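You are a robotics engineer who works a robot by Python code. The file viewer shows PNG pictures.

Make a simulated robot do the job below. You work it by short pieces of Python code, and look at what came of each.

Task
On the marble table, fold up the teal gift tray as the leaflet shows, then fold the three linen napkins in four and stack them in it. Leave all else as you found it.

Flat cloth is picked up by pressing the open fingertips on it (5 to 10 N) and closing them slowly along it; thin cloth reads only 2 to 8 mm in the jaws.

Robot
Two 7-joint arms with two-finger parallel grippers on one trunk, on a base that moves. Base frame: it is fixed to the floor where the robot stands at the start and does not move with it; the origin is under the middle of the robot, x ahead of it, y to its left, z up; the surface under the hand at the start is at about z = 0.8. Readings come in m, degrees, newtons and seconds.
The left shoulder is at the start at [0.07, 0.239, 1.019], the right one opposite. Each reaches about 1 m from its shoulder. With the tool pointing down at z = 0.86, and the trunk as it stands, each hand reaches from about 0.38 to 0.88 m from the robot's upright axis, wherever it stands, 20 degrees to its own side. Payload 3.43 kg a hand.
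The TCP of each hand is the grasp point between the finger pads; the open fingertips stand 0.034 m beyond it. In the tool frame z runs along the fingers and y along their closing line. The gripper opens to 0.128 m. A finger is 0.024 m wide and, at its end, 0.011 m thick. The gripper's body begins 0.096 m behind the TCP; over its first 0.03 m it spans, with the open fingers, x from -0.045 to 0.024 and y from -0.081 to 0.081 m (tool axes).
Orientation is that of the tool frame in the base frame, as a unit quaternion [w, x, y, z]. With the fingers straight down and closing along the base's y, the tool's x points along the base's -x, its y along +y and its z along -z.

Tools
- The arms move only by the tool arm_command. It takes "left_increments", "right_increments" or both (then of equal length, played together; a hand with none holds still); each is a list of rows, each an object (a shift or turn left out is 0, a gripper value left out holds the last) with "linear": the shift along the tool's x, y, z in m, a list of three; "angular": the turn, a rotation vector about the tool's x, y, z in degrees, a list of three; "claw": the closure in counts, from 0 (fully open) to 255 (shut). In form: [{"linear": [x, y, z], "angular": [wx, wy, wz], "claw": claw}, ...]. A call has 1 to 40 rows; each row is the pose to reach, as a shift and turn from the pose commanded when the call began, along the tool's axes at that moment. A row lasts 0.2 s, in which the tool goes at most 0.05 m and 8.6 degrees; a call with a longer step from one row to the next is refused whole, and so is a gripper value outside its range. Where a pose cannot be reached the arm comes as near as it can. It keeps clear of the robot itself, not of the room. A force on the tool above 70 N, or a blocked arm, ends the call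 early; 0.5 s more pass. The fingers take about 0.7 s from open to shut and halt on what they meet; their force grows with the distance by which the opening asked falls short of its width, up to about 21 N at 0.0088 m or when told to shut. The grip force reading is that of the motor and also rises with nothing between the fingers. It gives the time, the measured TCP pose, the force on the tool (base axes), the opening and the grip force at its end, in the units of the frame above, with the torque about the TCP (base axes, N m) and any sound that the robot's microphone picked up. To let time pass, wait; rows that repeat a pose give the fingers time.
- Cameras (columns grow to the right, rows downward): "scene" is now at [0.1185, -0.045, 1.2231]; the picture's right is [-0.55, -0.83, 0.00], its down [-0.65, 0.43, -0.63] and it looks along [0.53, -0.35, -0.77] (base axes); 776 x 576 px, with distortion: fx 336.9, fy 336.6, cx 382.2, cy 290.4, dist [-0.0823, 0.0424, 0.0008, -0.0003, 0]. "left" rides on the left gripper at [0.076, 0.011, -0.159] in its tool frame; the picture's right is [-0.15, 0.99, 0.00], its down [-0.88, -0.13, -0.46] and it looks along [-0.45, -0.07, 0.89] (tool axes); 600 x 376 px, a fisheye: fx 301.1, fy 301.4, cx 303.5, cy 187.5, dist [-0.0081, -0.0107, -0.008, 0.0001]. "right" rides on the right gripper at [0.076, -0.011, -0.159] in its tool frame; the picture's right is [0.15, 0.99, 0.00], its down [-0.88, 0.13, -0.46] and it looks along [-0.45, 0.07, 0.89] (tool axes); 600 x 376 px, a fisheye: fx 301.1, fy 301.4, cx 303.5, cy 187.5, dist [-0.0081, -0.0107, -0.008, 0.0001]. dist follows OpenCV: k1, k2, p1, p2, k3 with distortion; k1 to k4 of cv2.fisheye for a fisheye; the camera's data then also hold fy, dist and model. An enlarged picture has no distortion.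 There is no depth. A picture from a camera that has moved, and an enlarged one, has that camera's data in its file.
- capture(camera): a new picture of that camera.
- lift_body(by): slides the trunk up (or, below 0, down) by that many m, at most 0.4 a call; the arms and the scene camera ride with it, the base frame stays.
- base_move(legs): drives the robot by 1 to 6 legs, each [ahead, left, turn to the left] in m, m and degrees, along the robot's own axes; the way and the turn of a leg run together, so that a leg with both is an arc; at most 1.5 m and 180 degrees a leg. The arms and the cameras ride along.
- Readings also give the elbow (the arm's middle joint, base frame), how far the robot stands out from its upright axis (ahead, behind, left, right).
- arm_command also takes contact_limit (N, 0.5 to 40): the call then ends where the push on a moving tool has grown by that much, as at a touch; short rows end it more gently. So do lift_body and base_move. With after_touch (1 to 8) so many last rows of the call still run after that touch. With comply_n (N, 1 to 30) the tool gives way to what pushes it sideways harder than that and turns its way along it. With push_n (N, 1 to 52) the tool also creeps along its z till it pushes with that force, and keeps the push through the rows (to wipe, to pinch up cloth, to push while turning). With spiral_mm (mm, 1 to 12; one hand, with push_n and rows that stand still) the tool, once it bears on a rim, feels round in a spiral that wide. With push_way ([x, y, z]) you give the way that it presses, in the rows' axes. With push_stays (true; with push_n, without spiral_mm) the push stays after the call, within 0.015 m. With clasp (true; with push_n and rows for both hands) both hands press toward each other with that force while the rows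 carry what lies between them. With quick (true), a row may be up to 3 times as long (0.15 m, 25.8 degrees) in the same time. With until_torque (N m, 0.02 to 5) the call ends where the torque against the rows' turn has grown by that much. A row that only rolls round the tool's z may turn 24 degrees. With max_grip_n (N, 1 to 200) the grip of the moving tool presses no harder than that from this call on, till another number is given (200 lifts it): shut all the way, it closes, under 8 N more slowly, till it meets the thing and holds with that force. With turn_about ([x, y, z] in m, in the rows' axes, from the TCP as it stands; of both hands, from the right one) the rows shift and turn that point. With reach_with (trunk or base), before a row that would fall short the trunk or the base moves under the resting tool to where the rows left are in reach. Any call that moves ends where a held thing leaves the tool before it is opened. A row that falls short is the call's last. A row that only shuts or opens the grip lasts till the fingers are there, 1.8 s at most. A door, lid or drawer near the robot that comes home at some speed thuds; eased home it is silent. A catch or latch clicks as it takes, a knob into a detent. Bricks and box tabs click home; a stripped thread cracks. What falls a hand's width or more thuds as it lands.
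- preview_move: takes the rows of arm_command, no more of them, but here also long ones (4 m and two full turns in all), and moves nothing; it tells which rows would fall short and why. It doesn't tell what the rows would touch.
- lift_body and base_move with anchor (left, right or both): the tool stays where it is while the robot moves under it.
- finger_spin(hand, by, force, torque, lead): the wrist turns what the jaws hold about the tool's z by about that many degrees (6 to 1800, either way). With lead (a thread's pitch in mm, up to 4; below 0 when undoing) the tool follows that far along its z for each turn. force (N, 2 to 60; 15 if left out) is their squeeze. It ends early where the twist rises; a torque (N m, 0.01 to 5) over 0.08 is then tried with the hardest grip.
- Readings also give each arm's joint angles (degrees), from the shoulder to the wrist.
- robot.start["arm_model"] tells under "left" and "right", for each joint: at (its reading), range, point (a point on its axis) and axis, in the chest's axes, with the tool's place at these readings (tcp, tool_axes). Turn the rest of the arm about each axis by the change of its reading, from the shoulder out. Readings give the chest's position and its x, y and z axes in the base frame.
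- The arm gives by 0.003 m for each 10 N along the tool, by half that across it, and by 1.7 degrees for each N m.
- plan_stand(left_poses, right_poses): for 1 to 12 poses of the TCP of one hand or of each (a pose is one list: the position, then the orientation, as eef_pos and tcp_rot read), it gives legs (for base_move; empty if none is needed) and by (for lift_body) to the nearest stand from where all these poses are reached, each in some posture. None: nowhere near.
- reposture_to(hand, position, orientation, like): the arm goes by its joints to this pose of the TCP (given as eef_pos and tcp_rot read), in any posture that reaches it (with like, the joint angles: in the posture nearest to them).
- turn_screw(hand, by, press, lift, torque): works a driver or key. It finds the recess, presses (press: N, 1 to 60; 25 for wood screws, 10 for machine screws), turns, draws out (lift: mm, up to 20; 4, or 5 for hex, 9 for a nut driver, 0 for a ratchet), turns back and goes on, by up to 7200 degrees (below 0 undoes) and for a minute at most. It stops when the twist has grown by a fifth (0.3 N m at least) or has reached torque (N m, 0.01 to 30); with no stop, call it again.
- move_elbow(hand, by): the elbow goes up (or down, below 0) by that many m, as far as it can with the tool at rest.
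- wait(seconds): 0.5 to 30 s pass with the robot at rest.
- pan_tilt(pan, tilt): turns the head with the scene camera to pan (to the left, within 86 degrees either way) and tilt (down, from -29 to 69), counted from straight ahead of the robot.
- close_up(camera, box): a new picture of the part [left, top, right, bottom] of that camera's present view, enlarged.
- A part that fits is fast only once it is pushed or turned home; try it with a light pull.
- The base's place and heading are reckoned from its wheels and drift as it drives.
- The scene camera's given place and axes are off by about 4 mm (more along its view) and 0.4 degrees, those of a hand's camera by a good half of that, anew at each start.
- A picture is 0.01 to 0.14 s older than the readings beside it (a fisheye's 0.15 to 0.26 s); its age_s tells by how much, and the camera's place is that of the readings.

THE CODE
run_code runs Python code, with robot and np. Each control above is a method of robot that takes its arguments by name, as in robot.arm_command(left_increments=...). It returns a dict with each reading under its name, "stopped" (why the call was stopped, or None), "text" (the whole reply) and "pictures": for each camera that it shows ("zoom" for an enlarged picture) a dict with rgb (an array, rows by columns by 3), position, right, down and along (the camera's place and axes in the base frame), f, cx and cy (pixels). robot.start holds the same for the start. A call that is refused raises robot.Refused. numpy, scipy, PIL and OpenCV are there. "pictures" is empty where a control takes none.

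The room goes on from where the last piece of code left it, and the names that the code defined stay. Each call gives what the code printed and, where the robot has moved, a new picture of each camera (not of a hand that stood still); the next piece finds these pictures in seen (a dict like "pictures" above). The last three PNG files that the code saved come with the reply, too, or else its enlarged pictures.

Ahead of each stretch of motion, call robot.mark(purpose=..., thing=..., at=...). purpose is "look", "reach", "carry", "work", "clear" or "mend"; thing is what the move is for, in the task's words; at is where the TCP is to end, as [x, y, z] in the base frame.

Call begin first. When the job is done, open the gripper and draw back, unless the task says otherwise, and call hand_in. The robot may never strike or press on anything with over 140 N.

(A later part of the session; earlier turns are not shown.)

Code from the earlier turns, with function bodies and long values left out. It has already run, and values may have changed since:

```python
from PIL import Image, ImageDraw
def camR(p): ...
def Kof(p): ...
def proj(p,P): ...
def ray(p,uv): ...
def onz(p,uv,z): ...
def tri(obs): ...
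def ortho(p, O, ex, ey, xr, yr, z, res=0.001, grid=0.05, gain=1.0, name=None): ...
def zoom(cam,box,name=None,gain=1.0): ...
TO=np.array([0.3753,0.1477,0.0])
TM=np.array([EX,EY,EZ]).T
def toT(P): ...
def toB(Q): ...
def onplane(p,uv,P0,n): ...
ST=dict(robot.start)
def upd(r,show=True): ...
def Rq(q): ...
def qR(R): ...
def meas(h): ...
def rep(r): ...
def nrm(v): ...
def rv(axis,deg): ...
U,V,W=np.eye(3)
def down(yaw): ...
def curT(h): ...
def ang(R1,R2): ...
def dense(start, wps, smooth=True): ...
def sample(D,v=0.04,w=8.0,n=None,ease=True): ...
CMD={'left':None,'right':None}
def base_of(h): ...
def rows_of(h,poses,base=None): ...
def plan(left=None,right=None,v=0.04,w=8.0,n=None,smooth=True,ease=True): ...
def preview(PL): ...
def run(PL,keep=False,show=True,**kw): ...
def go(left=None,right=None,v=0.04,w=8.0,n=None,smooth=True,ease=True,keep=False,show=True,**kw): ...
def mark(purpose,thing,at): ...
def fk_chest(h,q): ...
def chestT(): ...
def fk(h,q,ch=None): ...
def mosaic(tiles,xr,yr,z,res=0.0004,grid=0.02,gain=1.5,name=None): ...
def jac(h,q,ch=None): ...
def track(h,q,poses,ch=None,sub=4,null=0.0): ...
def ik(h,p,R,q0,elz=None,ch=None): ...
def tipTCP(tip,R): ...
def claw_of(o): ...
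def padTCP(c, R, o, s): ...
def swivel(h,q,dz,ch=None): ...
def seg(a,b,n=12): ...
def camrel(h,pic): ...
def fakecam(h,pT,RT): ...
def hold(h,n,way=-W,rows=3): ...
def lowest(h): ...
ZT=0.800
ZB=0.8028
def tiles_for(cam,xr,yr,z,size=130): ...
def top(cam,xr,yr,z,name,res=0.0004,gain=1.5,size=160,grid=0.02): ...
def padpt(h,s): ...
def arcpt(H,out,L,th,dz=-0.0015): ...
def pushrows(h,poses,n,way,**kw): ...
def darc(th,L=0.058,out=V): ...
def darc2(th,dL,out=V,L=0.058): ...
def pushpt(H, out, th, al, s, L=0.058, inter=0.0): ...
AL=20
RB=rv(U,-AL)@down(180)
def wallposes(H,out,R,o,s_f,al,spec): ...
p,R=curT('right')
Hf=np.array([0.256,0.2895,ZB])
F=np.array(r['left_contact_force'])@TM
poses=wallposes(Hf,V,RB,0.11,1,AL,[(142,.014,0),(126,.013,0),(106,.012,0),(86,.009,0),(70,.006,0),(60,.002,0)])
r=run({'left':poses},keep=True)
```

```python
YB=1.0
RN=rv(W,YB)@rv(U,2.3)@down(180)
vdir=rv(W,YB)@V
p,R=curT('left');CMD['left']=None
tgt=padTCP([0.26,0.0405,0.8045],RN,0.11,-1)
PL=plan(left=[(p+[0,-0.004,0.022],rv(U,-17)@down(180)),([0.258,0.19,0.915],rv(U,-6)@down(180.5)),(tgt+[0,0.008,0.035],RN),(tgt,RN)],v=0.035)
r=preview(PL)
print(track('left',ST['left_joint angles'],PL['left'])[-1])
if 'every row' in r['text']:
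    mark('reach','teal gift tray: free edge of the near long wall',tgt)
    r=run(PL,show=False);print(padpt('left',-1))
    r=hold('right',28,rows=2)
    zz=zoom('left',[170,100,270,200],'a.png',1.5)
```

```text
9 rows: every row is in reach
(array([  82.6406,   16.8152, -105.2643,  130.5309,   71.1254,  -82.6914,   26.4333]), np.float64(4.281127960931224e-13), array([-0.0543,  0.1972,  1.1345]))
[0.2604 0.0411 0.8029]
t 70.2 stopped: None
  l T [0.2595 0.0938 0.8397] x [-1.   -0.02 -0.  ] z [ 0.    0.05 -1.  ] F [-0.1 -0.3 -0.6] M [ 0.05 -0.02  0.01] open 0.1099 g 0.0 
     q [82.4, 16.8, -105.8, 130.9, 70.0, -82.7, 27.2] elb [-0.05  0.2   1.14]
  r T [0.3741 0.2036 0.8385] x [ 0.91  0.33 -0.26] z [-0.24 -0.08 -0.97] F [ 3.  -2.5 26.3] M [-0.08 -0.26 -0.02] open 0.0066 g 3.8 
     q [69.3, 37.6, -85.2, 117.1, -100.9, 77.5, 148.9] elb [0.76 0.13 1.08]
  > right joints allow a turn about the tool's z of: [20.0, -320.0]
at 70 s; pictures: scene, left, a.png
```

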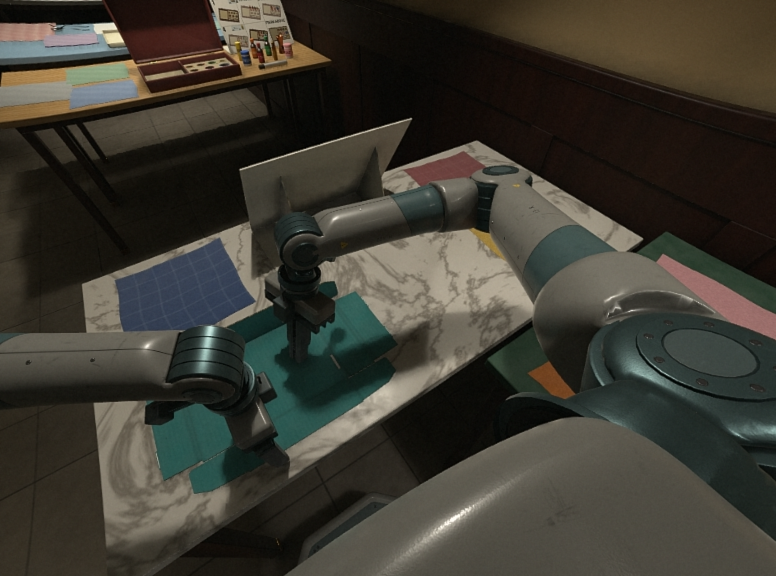

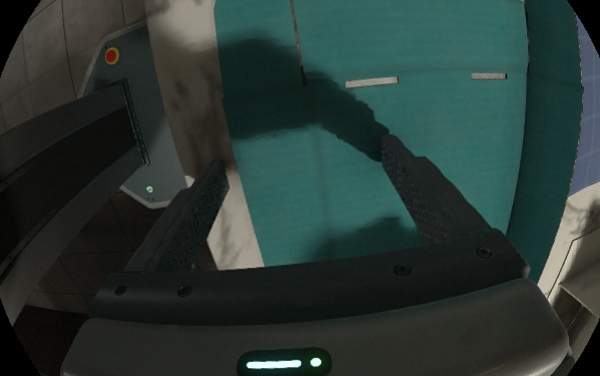

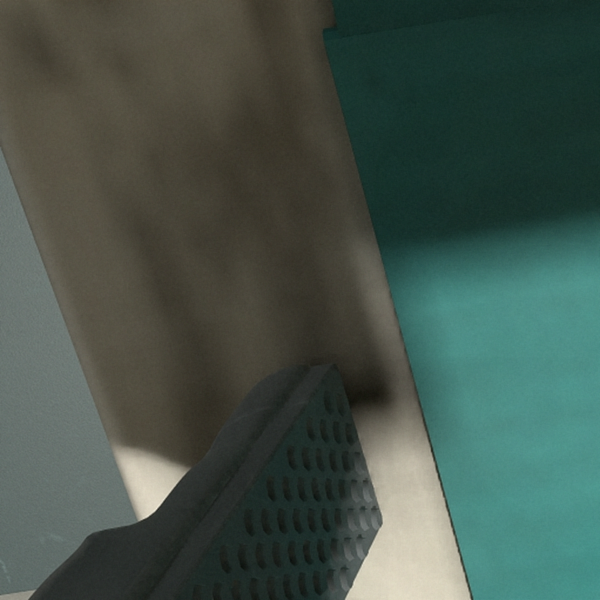

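```python
def touch_down(h,dz=0.006,lim=3,step=0.0015,**kw):
    p,R=curT(h);CMD[h]=None
    return go(**{h:[(p-[0,0,dz],R)]},v=step,ease=False,contact_limit=lim,show=False,**kw)
mark('reach','teal gift tray: free edge of the near long wall',padTCP([0.26,0.047,0.8005],RN,0.11,-1))
r=touch_down('left');print(r['stopped'],padpt('left',-1),lowest('left'))
if r['stopped']:
    p,R=curT('left')
    r=pushrows('left',[(p+vdir*0.003+[0,0,-0.0003],R),(p+vdir*0.006+[0,0,-0.0005],R)]+[(p+vdir*0.008+[0,0,-0.0005],R)]*3,14,vdir)
    print(padpt('left',-1),lowest('left'))
    F=np.array(r['left_contact_force'])@TM
    if F[1]<-10 and lowest('left')[0]<0.8012:
        p0,R0=curT('left');c0=padpt('left',-1)
        poses=[(p0+darc2(th,dL,-vdir),R0) for th,dL in[(2,0),(6,0),(12,0.0003),(19,0.0007),(25,0.001)]]
        mark('work','teal gift tray: fold up the near long wall',poses[-1][0])
        r=run({'left':poses},keep=True);print(padpt('left',-1))
        zz=zoom('left',[170,100,270,200],'a.png',1.5)
```

```text
stopped in row 4 (left hand): the force on the tool changed by as much as was asked; the commanded pose now lies on the row's line, as far along as the tool got [0.2601 0.0416 0.8005] [np.float64(0.80006475418364), np.float64(0.8052089579115013)]
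t 72.8 stopped: None
  l T [0.258  0.1076 0.8362] x [-1.   -0.02  0.  ] z [-0.    0.03 -1.  ] F [ -1.3 -11.2  -0.5] M [-0.14 -0.07 -0.11] open 0.1123 g 5.1 
     q [82.4, 17.8, -105.6, 128.2, 71.4, -81.4, 23.2] elb [-0.06  0.19  1.14]
  r T [0.3739 0.2045 0.8385] x [ 0.91  0.33 -0.25] z [-0.24 -0.08 -0.97] F [ 2.9  0.5 27.4] M [-0.01 -0.22 -0.07] open 0.0059 g 3.0 
     q [69.3, 37.5, -85.1, 117.0, -101.1, 77.5, 149.0] elb [0.76 0.13 1.08]
  > left joints allow a turn about the tool's z of: [210.0, -160.0]
[0.2589 0.0525 0.8004] [np.float64(0.8001499795989392), np.float64(0.8039847146051595)]
t 74.3 stopped: None
  l T [0.2582 0.1167 0.8609] x [-1.   -0.02 -0.  ] z [-0.    0.05 -1.  ] F [-0.2 -0.5 -0.8] M [ 0.11 -0.04 -0.01] open 0.1099 g 0.1 
     q [84.8, 18.1, -103.5, 128.9, 74.0, -82.5, 23.2] elb [-0.06  0.2   1.16]
  r T [0.3738 0.205  0.8385] x [ 0.91  0.33 -0.26] z [-0.24 -0.08 -0.97] F [ 2.7  0.2 28.6] M [-0.04 -0.15 -0.09] open 0.0059 g 3.0 
     q [69.2, 37.6, -85.1, 117.1, -101.1, 77.5, 149.1] elb [0.76 0.13 1.08]
  > left joints allow a turn about the tool's z of: [200.0, -160.0]
[0.2593 0.0635 0.8243]
at 74 s; pictures: scene, left, a.png
```

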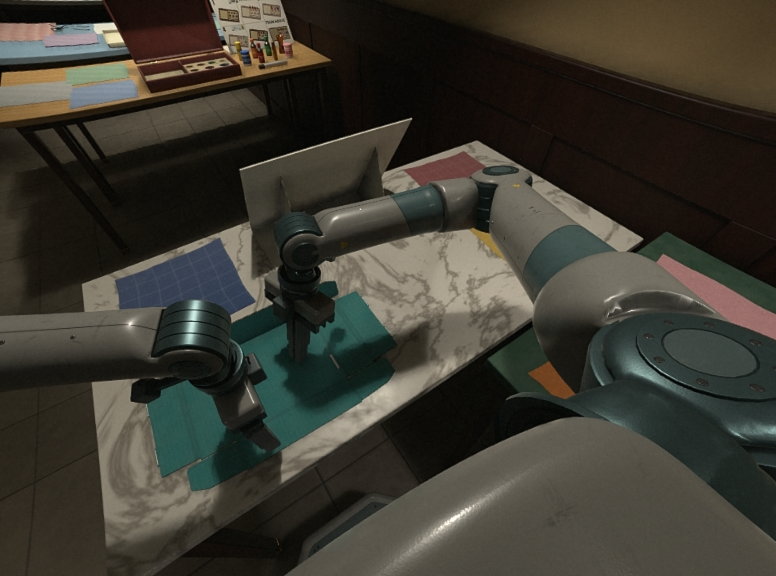

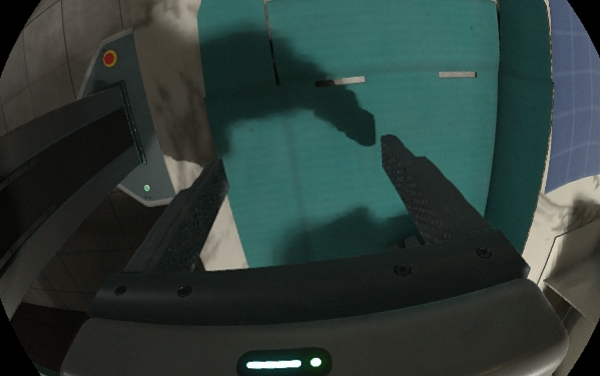

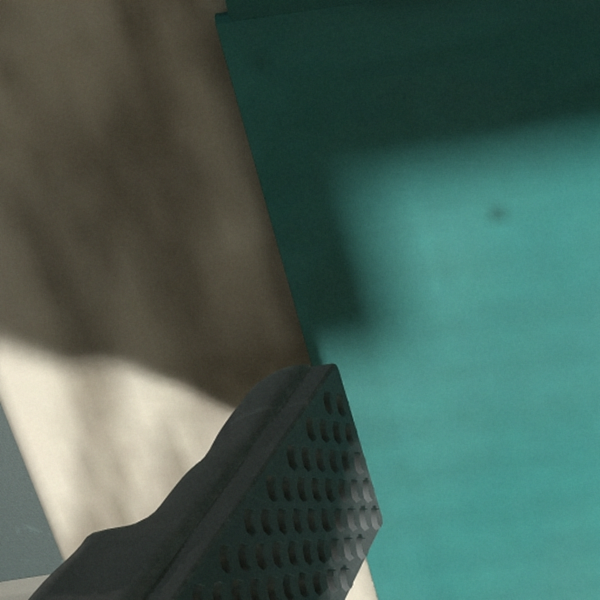

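```python
TS2=top('scene',(0.05,0.58),(0.02,0.40),0.797,'a.png',size=140)
TRb=top('right',(0.2,0.58),(0.03,0.40),ZB,'b.png',gain=1.6)
TLb=top('left',(0.07,0.45),(0.02,0.40),ZB,'c.png')
```

```text
at 74 s; pictures: a.png, b.png, c.png
```

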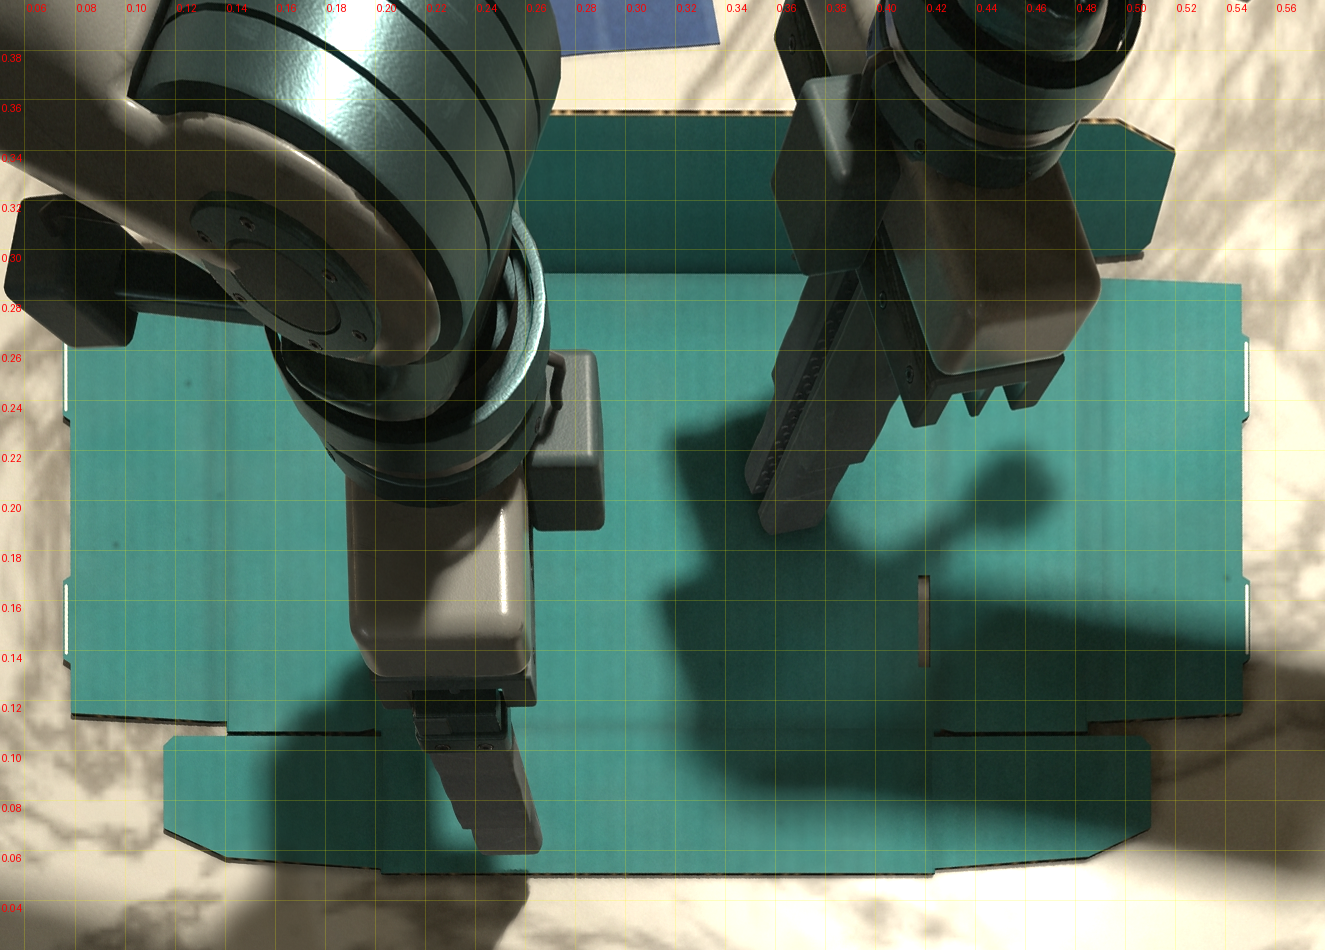

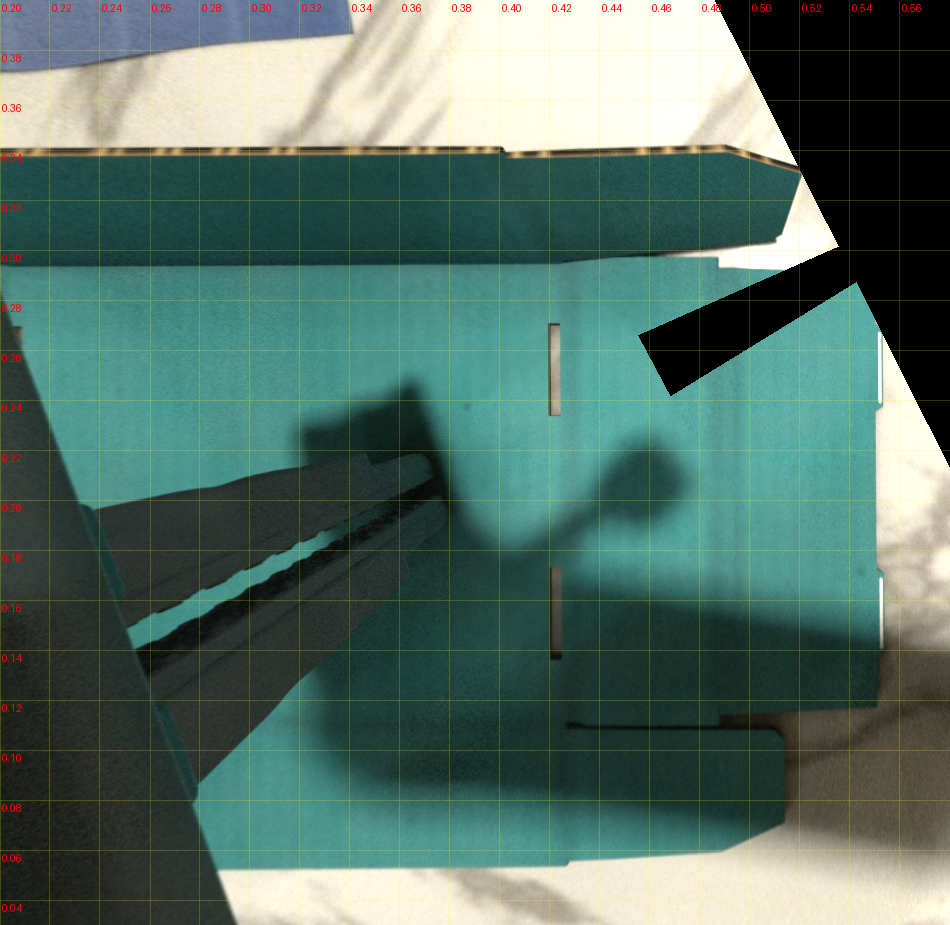

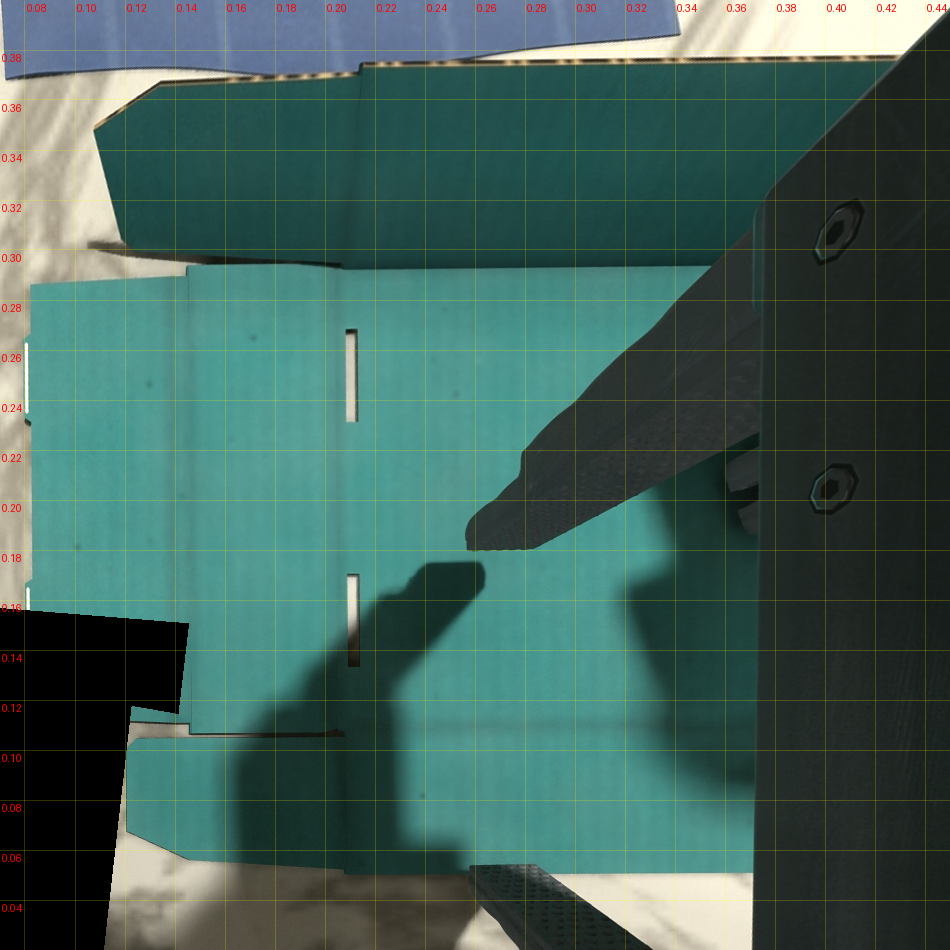

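```python
TLb=top('left',(0.15,0.40),(-0.03,0.08),ZT,'c.png',res=0.0003,grid=0.01)
for AL in(20,26):
    RBn=rv(U,AL)@down(180)
    Hn=np.array([0.26,0.047,ZB])
    tgt=padTCP(pushpt(Hn,-V,0,AL,0.011)+[0,-0.005,0],RBn,0.11,-1)
    CMD['left']=None
    PL=plan(left=[(tgt+[0,0,0.03],RBn),(tgt,RBn)],v=0.03);preview(PL);print(track('left',ST['left_joint angles'],PL['left'])[-1])
```

```text
6 rows: left hand would fall short: row 4, 5, 6 (row 4: joint 4 at its end (1 is at the shoulder); short by 0.014 m and 4.0 degrees; the last pose is in reach with the trunk moved by 0.05 m; with reach_with the robot looks for a place from which the rows are in reach)
(array([  90.5016,   -3.0541, -123.8035,  143.2509,   52.5305,  -87.6757,   62.2683]), np.float64(0.010708652090996923), array([0.089 , 0.2094, 1.1863]))
6 rows: left hand would fall short: row 3, 4, 5, 6 (row 3: joint 4 at its end (1 is at the shoulder); short by 0.004 m and 1.0 degrees; the last pose is in reach with the trunk moved by 0.05 m; with reach_with the robot looks for a place from which the rows are in reach)
(array([ 105.836 ,  -22.198 , -136.2474,  143.0237,   49.1722,  -74.2224,   84.3392]), np.float64(0.022938354335719547), array([0.2223, 0.1643, 1.2841]))
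at 74 s; pictures: scene, c.png
```

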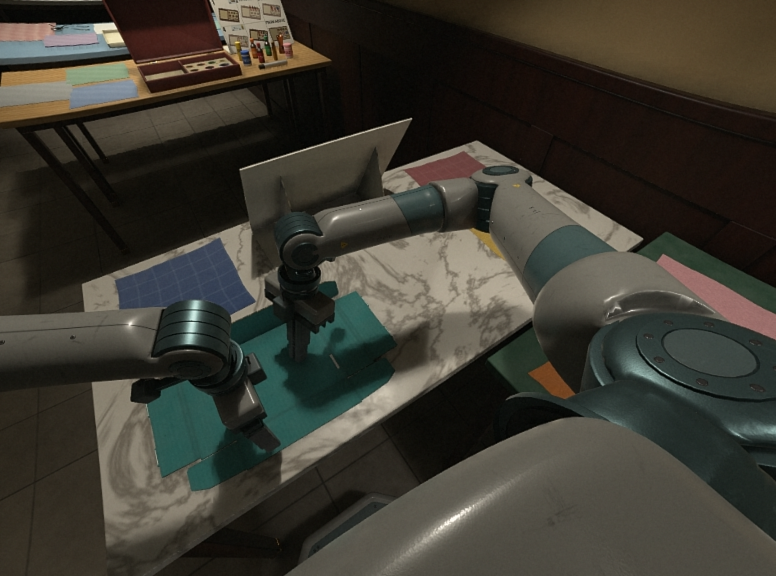

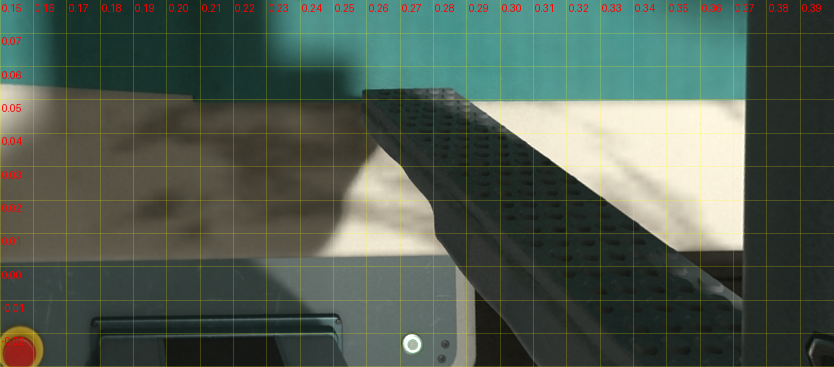

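```python
p,R=curT('right');CMD['right']=None
mark('mend','teal gift tray: slide its near edge over the table edge',p+[0,-0.060,0])
poses=[(p+[0,0,0.003],R),(p+[0,0,0.005],R)]+[(p+[0,-d,0.005],R) for d in(0.005,0.016,0.030,0.044,0.055,0.061,0.061)]
r=pushrows('right',poses,7,-W)
r=hold('right',22,rows=3)
TRb=top('right',(0.2,0.58),(-0.05,0.32),ZB,'b.png',gain=1.6)
TLb=top('left',(0.07,0.45),(-0.05,0.32),ZB,'c.png')
```

```text
t 76.6 stopped: None
  l T [0.2584 0.1171 0.8606] x [-1.   -0.02 -0.  ] z [ 0.    0.04 -1.  ] F [-0.1 -0.6 -0.5] M [0.11 0.   0.  ] open 0.1099 g 0.1 
     q [84.9, 18.0, -103.5, 129.1, 73.9, -82.6, 23.5] elb [-0.06  0.2   1.16]
  r T [0.3742 0.144  0.8388] x [ 0.91  0.33 -0.25] z [-0.24 -0.08 -0.97] F [0.6 4.1 7.7] M [ 0.14 -0.07  0.  ] open 0.0038 g 0.0 
     q [67.0, 39.2, -85.6, 127.9, -105.4, 78.9, 158.0] elb [0.77 0.12 1.06]
  > right joints allow a turn about the tool's z of: [20.0, -340.0]
t 77.4 stopped: None
  l T [0.2584 0.1165 0.8607] x [-1.   -0.02 -0.  ] z [ 0.    0.05 -1.  ] F [ 0.  -0.8 -0.7] M [0.14 0.01 0.  ] open 0.1099 g 0.1 
     q [84.8, 18.0, -103.5, 129.0, 73.9, -82.5, 23.4] elb [-0.06  0.2   1.16]
  r T [0.3743 0.1433 0.8385] x [ 0.91  0.33 -0.26] z [-0.24 -0.08 -0.97] F [ 0.3  2.2 22.3] M [ 0.1  -0.14  0.  ] open 0.0042 g 0.1 
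     q [66.8, 39.3, -85.5, 127.8, -105.5, 78.8, 157.8] elb [0.77 0.12 1.06]
  > right joints allow a turn about the tool's z of: [20.0, -340.0]
at 77 s; pictures: scene, right, b.png, c.png
```

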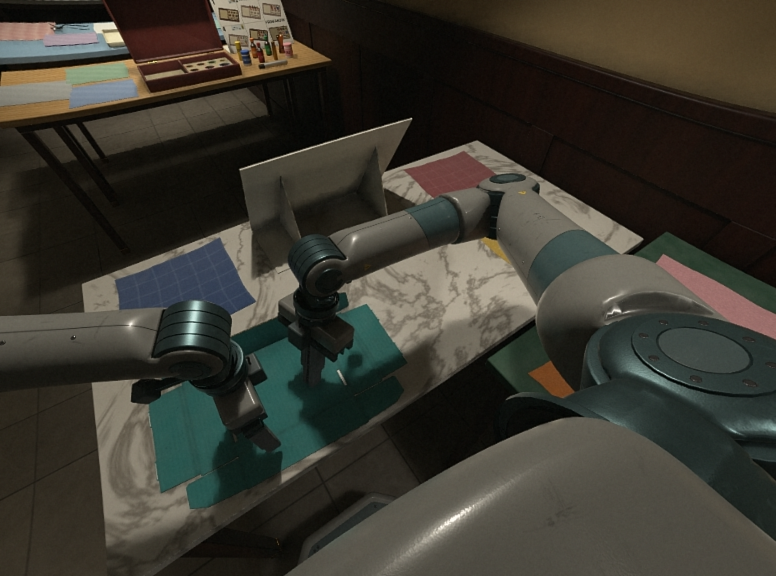

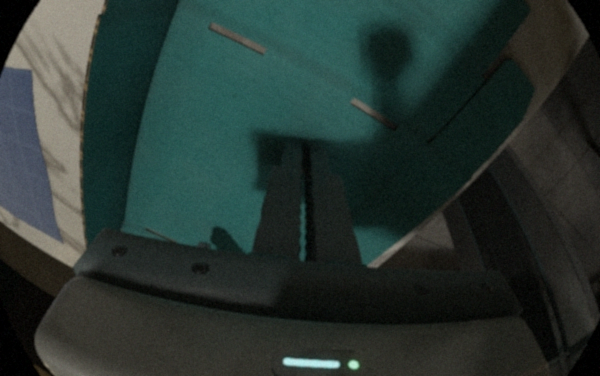

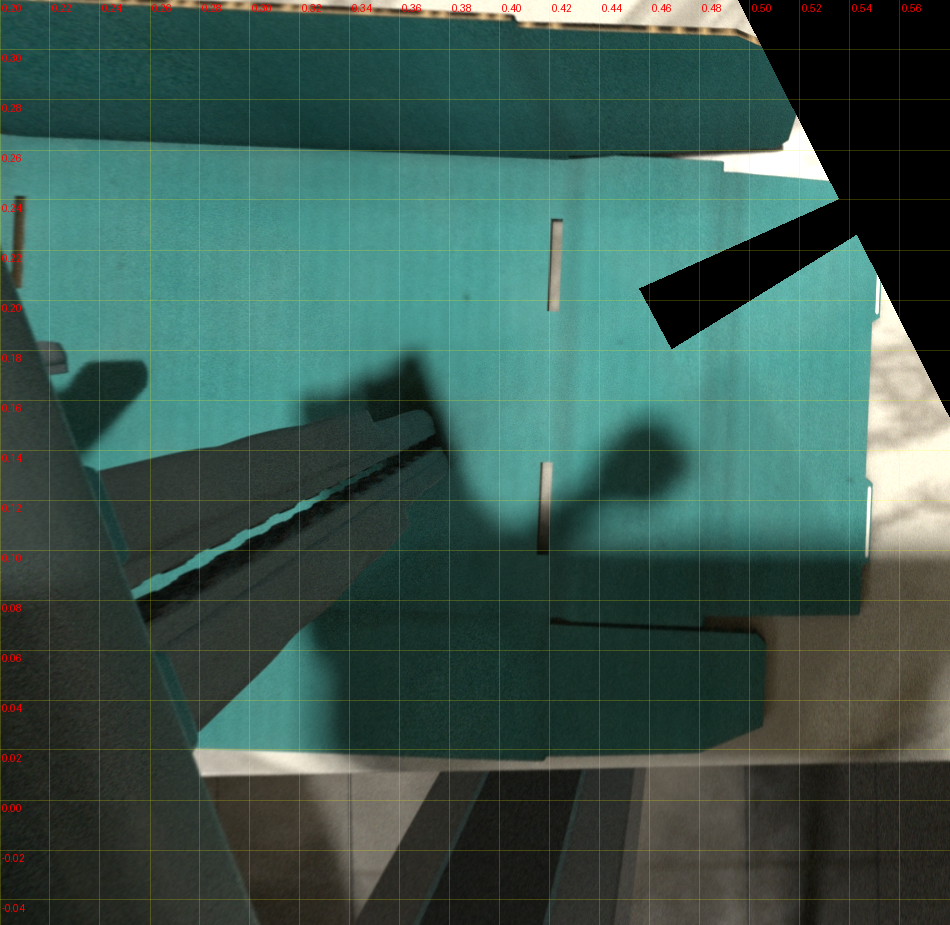

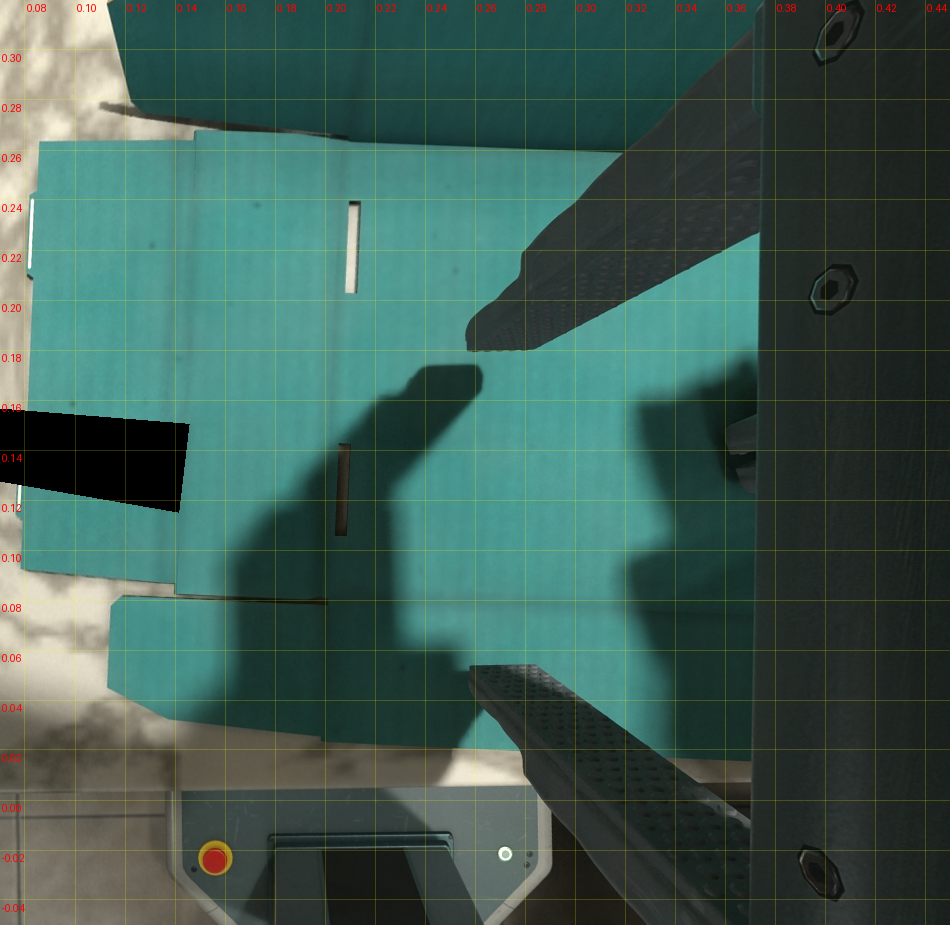

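```python
CMD['left']=None;CMD['right']=None
R0=down(180)
pr_,Rr=curT('right')
wl=[(padTCP([0.26,0.215,0.862],R0,0.11,1),R0),(padTCP([0.26,0.262,0.876],R0,0.11,1),R0),(padTCP([0.26,0.292,0.868],R0,0.11,1),R0),(padTCP([0.26,0.291,0.846],R0,0.11,1),R0)]
PL=plan(left=wl,v=0.035)
n=len(PL['left'])
PL['left']+= [(padTCP([0.26,v_,0.845],R0,0.11,1),R0,None) for v_ in(0.283,0.272,0.261,0.251,0.2445)]
PL['right']=[(pr_+[0,0,min(0.012,0.005*(i+1))],Rr,None) for i in range(len(PL['left']))]
r=preview(PL)
if 'every row' in r['text']:
    mark('mend','teal gift tray: slide its near edge over the table edge',PL['left'][-1][0])
    r=run(PL);print(padpt('left',1),lowest('right'))
    TLb=top('left',(0.07,0.45),(-0.05,0.32),ZB,'c.png')
    TRb=top('right',(0.2,0.58),(-0.05,0.32),ZB,'b.png',gain=1.6)
```

```text
11 rows: every row is in reach
t 80.2 stopped: None
  l T [0.2607 0.1908 0.8785] x [-1. -0.  0.] z [-0.  0. -1.] F [ 0.  -0.1 -0.4] M [0.07 0.04 0.01] open 0.1099 g 0.5 
     q [87.6, 19.5, -100.6, 116.6, 82.5, -81.1, 7.3] elb [-0.07  0.2   1.17]
  r T [0.3739 0.1426 0.842 ] x [ 0.91  0.33 -0.26] z [-0.24 -0.09 -0.97] F [-0.3 -0.3 -0.6] M [ 0.04 -0.02 -0.02] open 0.0046 g 0.0 
     q [67.2, 39.2, -85.0, 128.2, -104.5, 79.4, 158.2] elb [0.77 0.12 1.06]
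  > left joints allow a turn about the tool's z of: [180.0, -170.0]
  > right joints allow a turn about the tool's z of: [20.0, -330.0]
[0.2605 0.2458 0.8445] [np.float64(0.8060612387244023), np.float64(0.8060472408448691)]
at 80 s; pictures: scene, right, left, c.png, b.png
```

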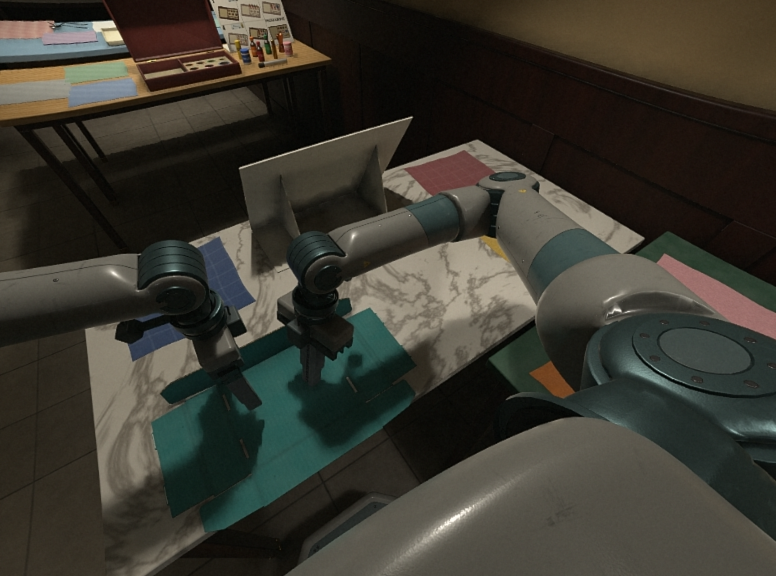

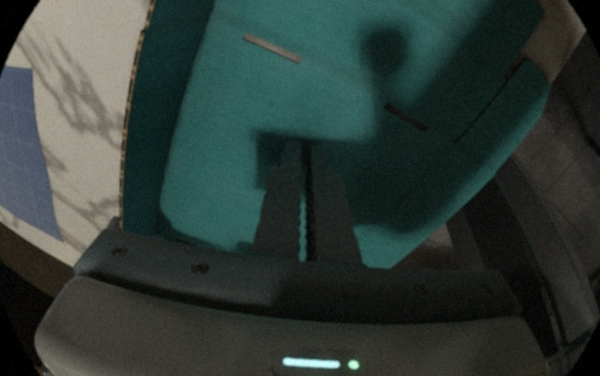

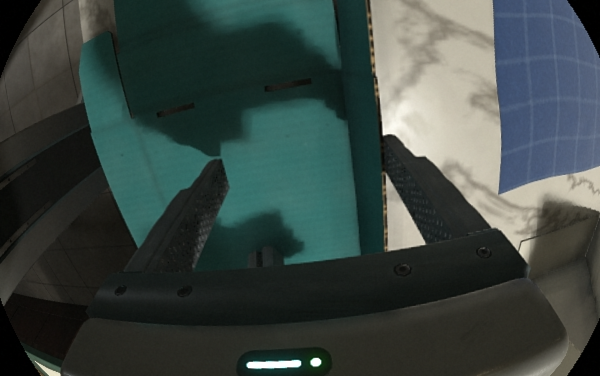

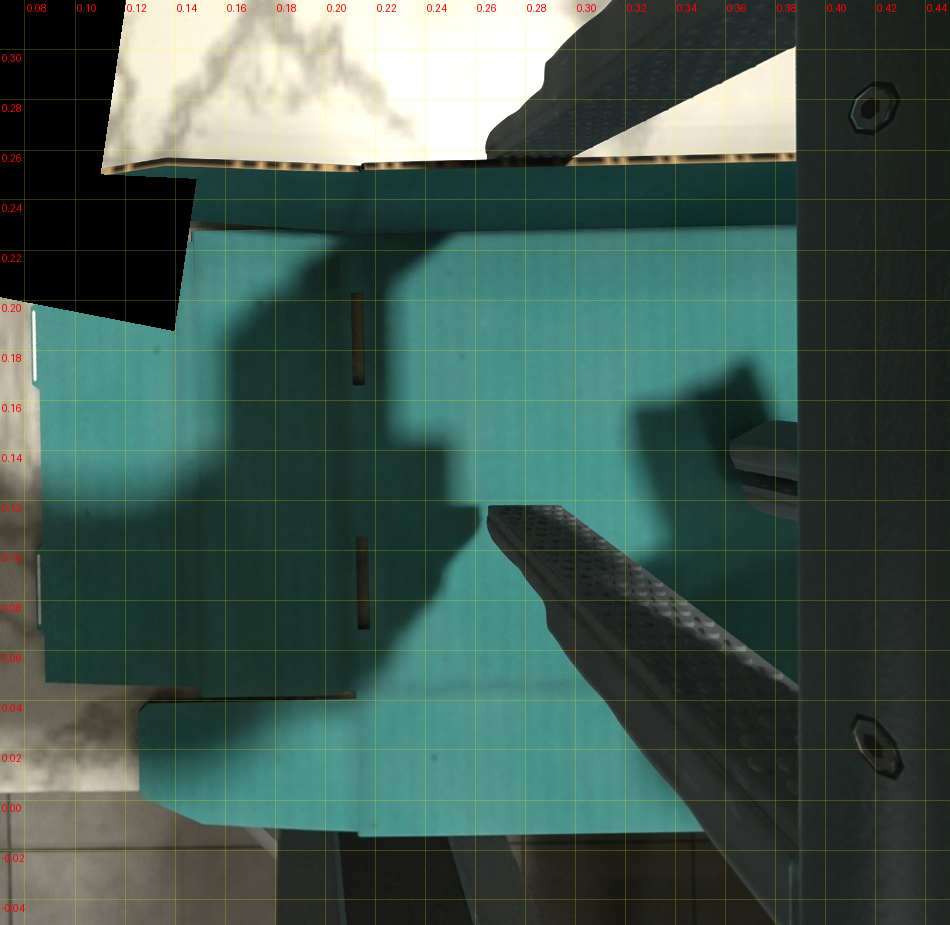

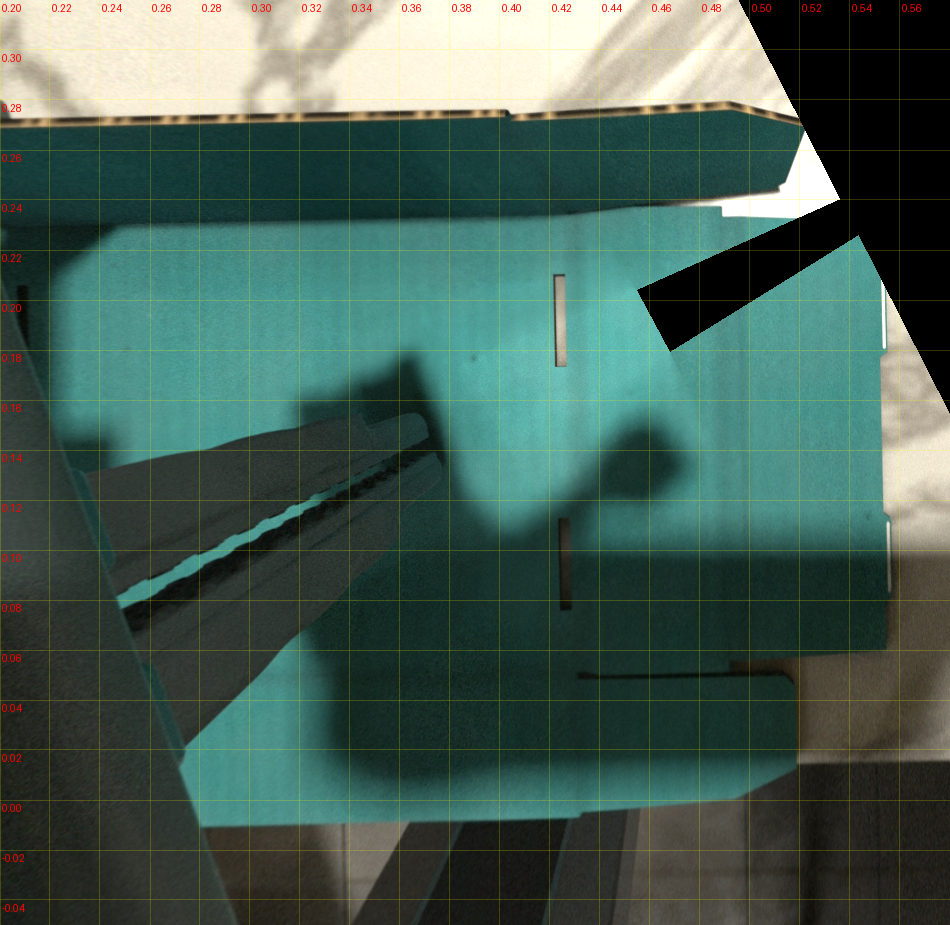

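```python
mark('work','teal gift tray: hold the base down',curT('right')[0]-[0,0,0.003])
p,R=curT('right');CMD['right']=None
r=pushrows('right',[(p-[0,0,0.003],R)]+[(p-[0,0,0.006],R)]*3,26,-W,push_stays=True)
YB=1.1;vdir=rv(W,YB)@V
AL=12;OP=0.12
RBn=rv(W,YB)@rv(U,AL)@down(180)
Hn=np.array([0.262,0.0452,ZB])
c=pushpt(Hn,-vdir,0,AL,0.015);print(c)
tgt=padTCP(c-vdir*0.004,RBn,OP,-1)
CMD['left']=None
p,R=curT('left')
PL=plan(left=[(p+[0,0.003,0.028],R),(p+[0,-0.06,0.03],rv(U,4)@R,claw_of(OP)),(tgt+[0,-0.004,0.04],RBn),(tgt,RBn)],v=0.035)
r=preview(PL)
print(track('left',ST['left_joint angles'],PL['left'])[-1])
if 'every row' in r['text']:
    mark('reach','teal gift tray: under the near long wall',tgt)
    r=run(PL);print(padpt('left',-1),lowest('left'))
```

```text
t 81.3 stopped: None
  l T [0.2604 0.1899 0.8785] x [-1. -0.  0.] z [-0.  0. -1.] F [-0.1 -0.   0.2] M [ 0.1 -0.   0. ] open 0.1099 g 0.2 
     q [87.5, 19.5, -100.7, 116.4, 82.5, -81.0, 7.0] elb [-0.07  0.2   1.17]
  r T [0.3738 0.1426 0.8384] x [ 0.91  0.33 -0.26] z [-0.24 -0.08 -0.97] F [ 1.3 -2.6 28.5] M [-0.07 -0.09 -0.03] open 0.0046 g 0.0 
     q [66.6, 39.2, -85.0, 127.7, -105.0, 79.2, 157.6] elb [0.77 0.12 1.06]
  > right joints allow a turn about the tool's z of: [20.0, -340.0]
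[ 0.2631 -0.0097  0.7853]
8 rows: every row is in reach
(array([  80.7041,    8.3489, -112.1048,  140.703 ,   57.6931,  -91.4943,   46.4518]), np.float64(5.980229648566399e-13), array([0.0068, 0.2024, 1.1171]))
t 83.5 stopped: None
  l T [0.2619 0.0378 0.8321] x [-1.   -0.01  0.  ] z [-0.    0.21 -0.98] F [-0.2 -0.3 -0.8] M [ 0.1  -0.03  0.  ] open 0.1193 g 0.0 
     q [80.5, 8.5, -112.2, 141.3, 57.3, -91.9, 46.5] elb [0.01 0.2  1.12]
  r T [0.3738 0.1426 0.8385] x [ 0.91  0.33 -0.26] z [-0.24 -0.08 -0.97] F [ 0.4 -1.5 26.9] M [-0.05 -0.11  0.  ] open 0.0046 g 0.1 
     q [66.1, 39.2, -84.8, 127.6, -105.3, 79.2, 157.4] elb [0.77 0.12 1.06]
  > left joints allow a turn about the tool's z of: [200.0, -140.0]
[ 0.2626 -0.0136  0.7866] [np.float64(0.7847281948028944), np.float64(0.8110708012813135)]
at 83 s; pictures: scene, right, left
```

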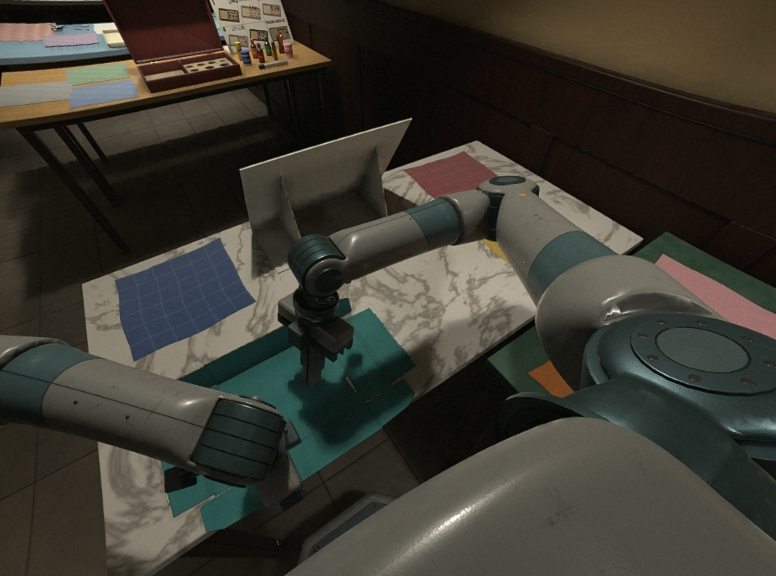

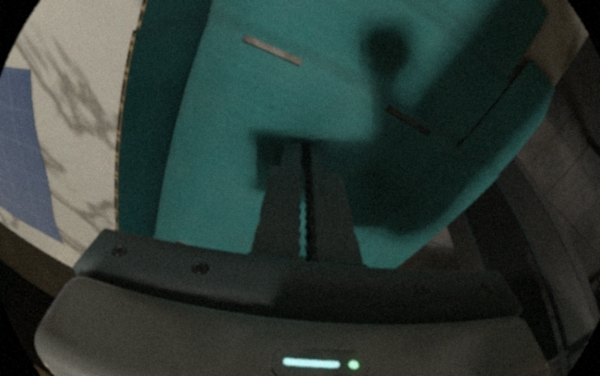

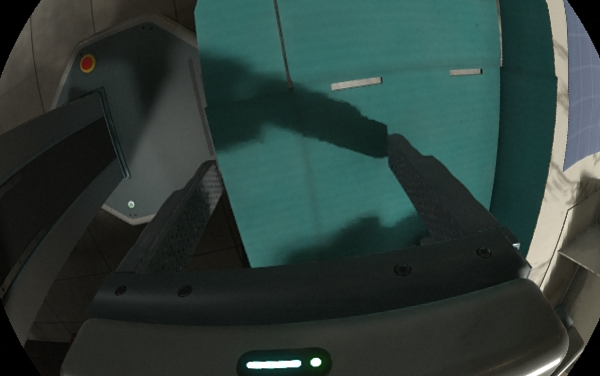

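```python
def nearposes(spec):
    out=[]
    for th,al,s,i in spec:
        R=rv(W,YB)@rv(U,al)@down(180);out.append((padTCP(pushpt(Hn,-vdir,th,al,s,inter=i),R,OP,-1),R))
    return out
poses=nearposes([(0,12,.014,0.0),(1,12,.014,.003),(6,12,.014,.0035),(14,12,.014,.004),(23,13,.014,.004),(33,15,.014,.0035),(44,17,.014,.003)])
mark('work','teal gift tray: fold up the near long wall',poses[-1][0])
CMD['left']=None
r=run({'left':poses},keep=True);print(padpt('left',-1))
F=np.array(r['left_contact_force'])@TM
if np.linalg.norm(F)>2.5 and not r['stopped']:
    poses=nearposes([(57,19,.014,.002),(72,20,.014,.0015),(88,20,.014,.0015),(104,20,.014,.0015),(118,20,.014,.0015),(130,20,.014,.0015),(138,20,.014,.0015),(141,20,.014,.0015),(141,20,.014,.0015)])
    mark('work','teal gift tray: fold up the near long wall',poses[-1][0])
    r=run({'left':poses},keep=True);print(padpt('left',-1))
    poses=nearposes([(130,20,.014,0),(110,19,.012,0),(88,17,.009,0),(70,15,.005,0),(60,14,.0,0)])
    mark('clear','teal gift tray: near long wall',poses[-1][0])
    r=run({'left':poses},keep=True);print(padpt('left',-1))
```

```text
t 85.4 stopped: None
  l T [0.2612 0.0548 0.8771] x [-1.   -0.02 -0.  ] z [-0.    0.29 -0.96] F [ 0.2 -4.  -5.1] M [ 0.17  0.1  -0.01] open 0.1204 g 2.1 
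     q [85.4, 7.5, -108.3, 144.1, 60.6, -95.7, 49.3] elb [0.01 0.21 1.16]
  r T [0.3738 0.1427 0.8385] x [ 0.91  0.33 -0.26] z [-0.24 -0.08 -0.97] F [ 0.4 -1.  26.1] M [-0.03 -0.06 -0.04] open 0.0046 g 0.1 
     q [66.1, 39.2, -84.7, 127.5, -105.4, 79.2, 157.4] elb [0.77 0.12 1.06]
  > left joints allow a turn about the tool's z of: [220.0, -130.0]
[0.2624 0.0071 0.827 ]
t 87.4 stopped: None
  l T [0.2602 0.1223 0.886 ] x [-1.   -0.02 -0.  ] z [-0.01  0.34 -0.94] F [-0.4 -2.6  3.9] M [-0.14  0.04  0.01] open 0.1193 g 0.1 
     q [89.2, 12.8, -108.0, 137.6, 60.2, -90.5, 38.3] elb [-0.02  0.21  1.18]
  r T [0.3737 0.1427 0.8385] x [ 0.91  0.33 -0.26] z [-0.24 -0.08 -0.97] F [ 0.6 -0.6 26.4] M [-0.05 -0.08 -0.02] open 0.0046 g 0.0 
     q [66.1, 39.2, -84.8, 127.5, -105.4, 79.2, 157.4] elb [0.77 0.12 1.06]
  > left joints allow a turn about the tool's z of: [230.0, -150.0]
[0.2611 0.0775 0.834 ]
t 88.9 stopped: None
  l T [0.2614 0.064  0.8992] x [-1.   -0.02  0.  ] z [-0.01  0.24 -0.97] F [-0.1 -0.2 -1.4] M [0.08 0.   0.01] open 0.1193 g 0.1 
     q [88.5, 9.8, -104.5, 142.8, 67.3, -92.5, 45.0] elb [-0.    0.21  1.18]
  r T [0.3737 0.1428 0.8385] x [ 0.91  0.33 -0.26] z [-0.24 -0.08 -0.97] F [ 0.2 -1.3 26.4] M [-0.02 -0.08 -0.03] open 0.0046 g 0.1 
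     q [66.1, 39.2, -84.7, 127.6, -105.3, 79.2, 157.4] elb [0.77 0.12 1.06]
  > left joints allow a turn about the tool's z of: [240.0, -130.0]
[0.2623 0.0145 0.8517]
at 89 s; pictures: scene, left
```

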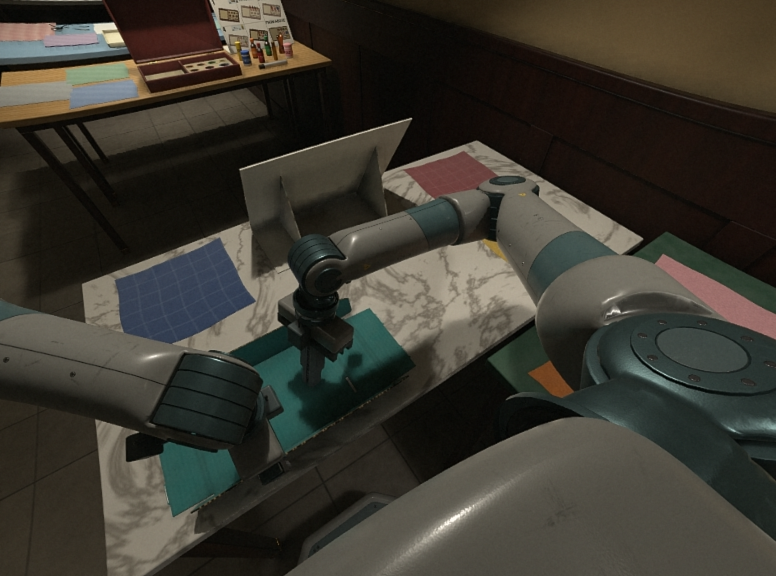

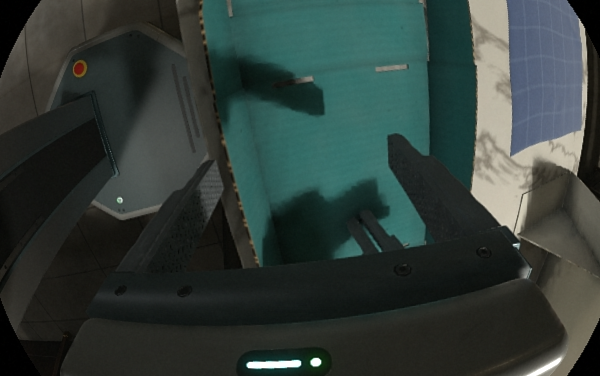

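```python
BL=dict(cu=0.320,cv=0.1375,yaw=1.1,wf=72,wn=68,eLf=-4,eLn=0,eRf=-4,eRn=0,L1=0,L2=0,L3=0,R1=0,R2=0,R3=0)
HB,HA,HE,WH=0.0917,0.1103,0.1125,0.058
def blT(b,P): return np.array([b['cu'],b['cv'],ZB])+np.array(P,float)@rv(W,b['yaw']).T
def blD(b,d): return rv(W,b['yaw'])@np.array(d,float)
def wallax(b,s):
    t=np.radians(b['wf' if s>0 else 'wn']);return np.array([0,s*HB,0]),np.array([0,s*np.cos(t),np.sin(t)]),np.array([0,-s*np.sin(t),np.cos(t)])
def earax(b,e,s,phi=None):
    o,up,nin=wallax(b,s);f=np.radians(b['e'+('R' if e>0 else 'L')+('f' if s>0 else 'n')] if phi is None else phi)
    return o+e*HA*U,e*U*np.cos(f)+nin*np.sin(f),up
def endax(b,e):
    k='R' if e>0 else 'L';o=np.array([e*HE,0,0]);t=0;out=[]
    for i,L in((1,0.059),(2,0.007),(3,0.055)):
        t+=np.radians(b[k+str(i)]);d=np.array([e*np.cos(t),0,np.sin(t)]);out.append((o,d,L));o=o+d*L
    return out
def model(b):
    M={'base':[[-HE,-HB,0],[HE,-HB,0],[HE,HB,0],[-HE,HB,0]]}
    for s in(1,-1):
        o,up,_=wallax(b,s);M['w%+d'%s]=[o-HA*U,o+HA*U,o+HA*U+WH*up,o-HA*U+WH*up]
        for e in(1,-1):
            o2,d,up=earax(b,e,s);M['e%+d%+d'%(e,s)]=[o2+x*d+y*up for x,y in[(0,.003),(.082,.003),(.086,.007),(.086,.040),(.061,.0515),(0,.056)]]
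            M['s%+d%+d'%(e,s)]=[[e*x,s*y,0] for x,y in[(.1033,.030),(.108,.030),(.108,.0668),(.1033,.0668)]]
    for e in(1,-1):
        A=endax(b,e)
        for i,(w0,w1) in enumerate([(.093,.093),(.089,.089),(.089,.086)]):
            o,d,L=A[i];M['p%+d%d'%(e,i)]=[o-w0*V,o+w0*V,o+d*L+w1*V,o+d*L-w1*V]
        o,d,L=A[2]
        for s in(1,-1): M['t%+d%+d'%(e,s)]=[o+d*(L+x)+s*y*V for x,y in[(0,.031),(.003,.033),(.003,.064),(0,.066)]]
    return {k:blT(b,np.array(v,float)) for k,v in M.items()}
# the scene camera's own offset, found from the blank and the hands
def fixscene(p,d=None):
    q=dict(p);q['position']=np.array(p['position'])+(SOFF if d is None else d);return q
SOFF=toB([0.004,0.002,0.009])-TO
def overlay(p,b,name,gain=1.6,scene=False):
    if scene:p=fixscene(p)
    I=Image.fromarray(np.clip(p['rgb']*float(gain),0,255).astype(np.uint8));d=ImageDraw.Draw(I)
    for k,P in model(b).items():
        Q=np.vstack([np.linspace(P[i],P[(i+1)%len(P)],6) for i in range(len(P))]);uv=proj(p,toB(Q))
        if (uv>-5000).all(): d.line([tuple(x) for x in uv],fill={'e':(255,80,80),'w':(255,255,0),'p':(255,160,255)}.get(k[0],(255,255,255)),width=1)
    I.save(name)
def look(cam,box,name,b=None,gain=1.6):
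    p=zoom(cam,box)
    if b is None: Image.fromarray(np.clip(p['rgb']*float(gain),0,255).astype(np.uint8)).save(name)
    else: overlay(p,b,name,gain,cam=='scene')
    return p
look('left',[150,0,450,280],'a.png',BL);look('right',[260,0,580,280],'b.png',BL,2.2);look('scene',[140,290,440,540],'c.png',BL);
```

```text
at 89 s; pictures: a.png, b.png, c.png
```

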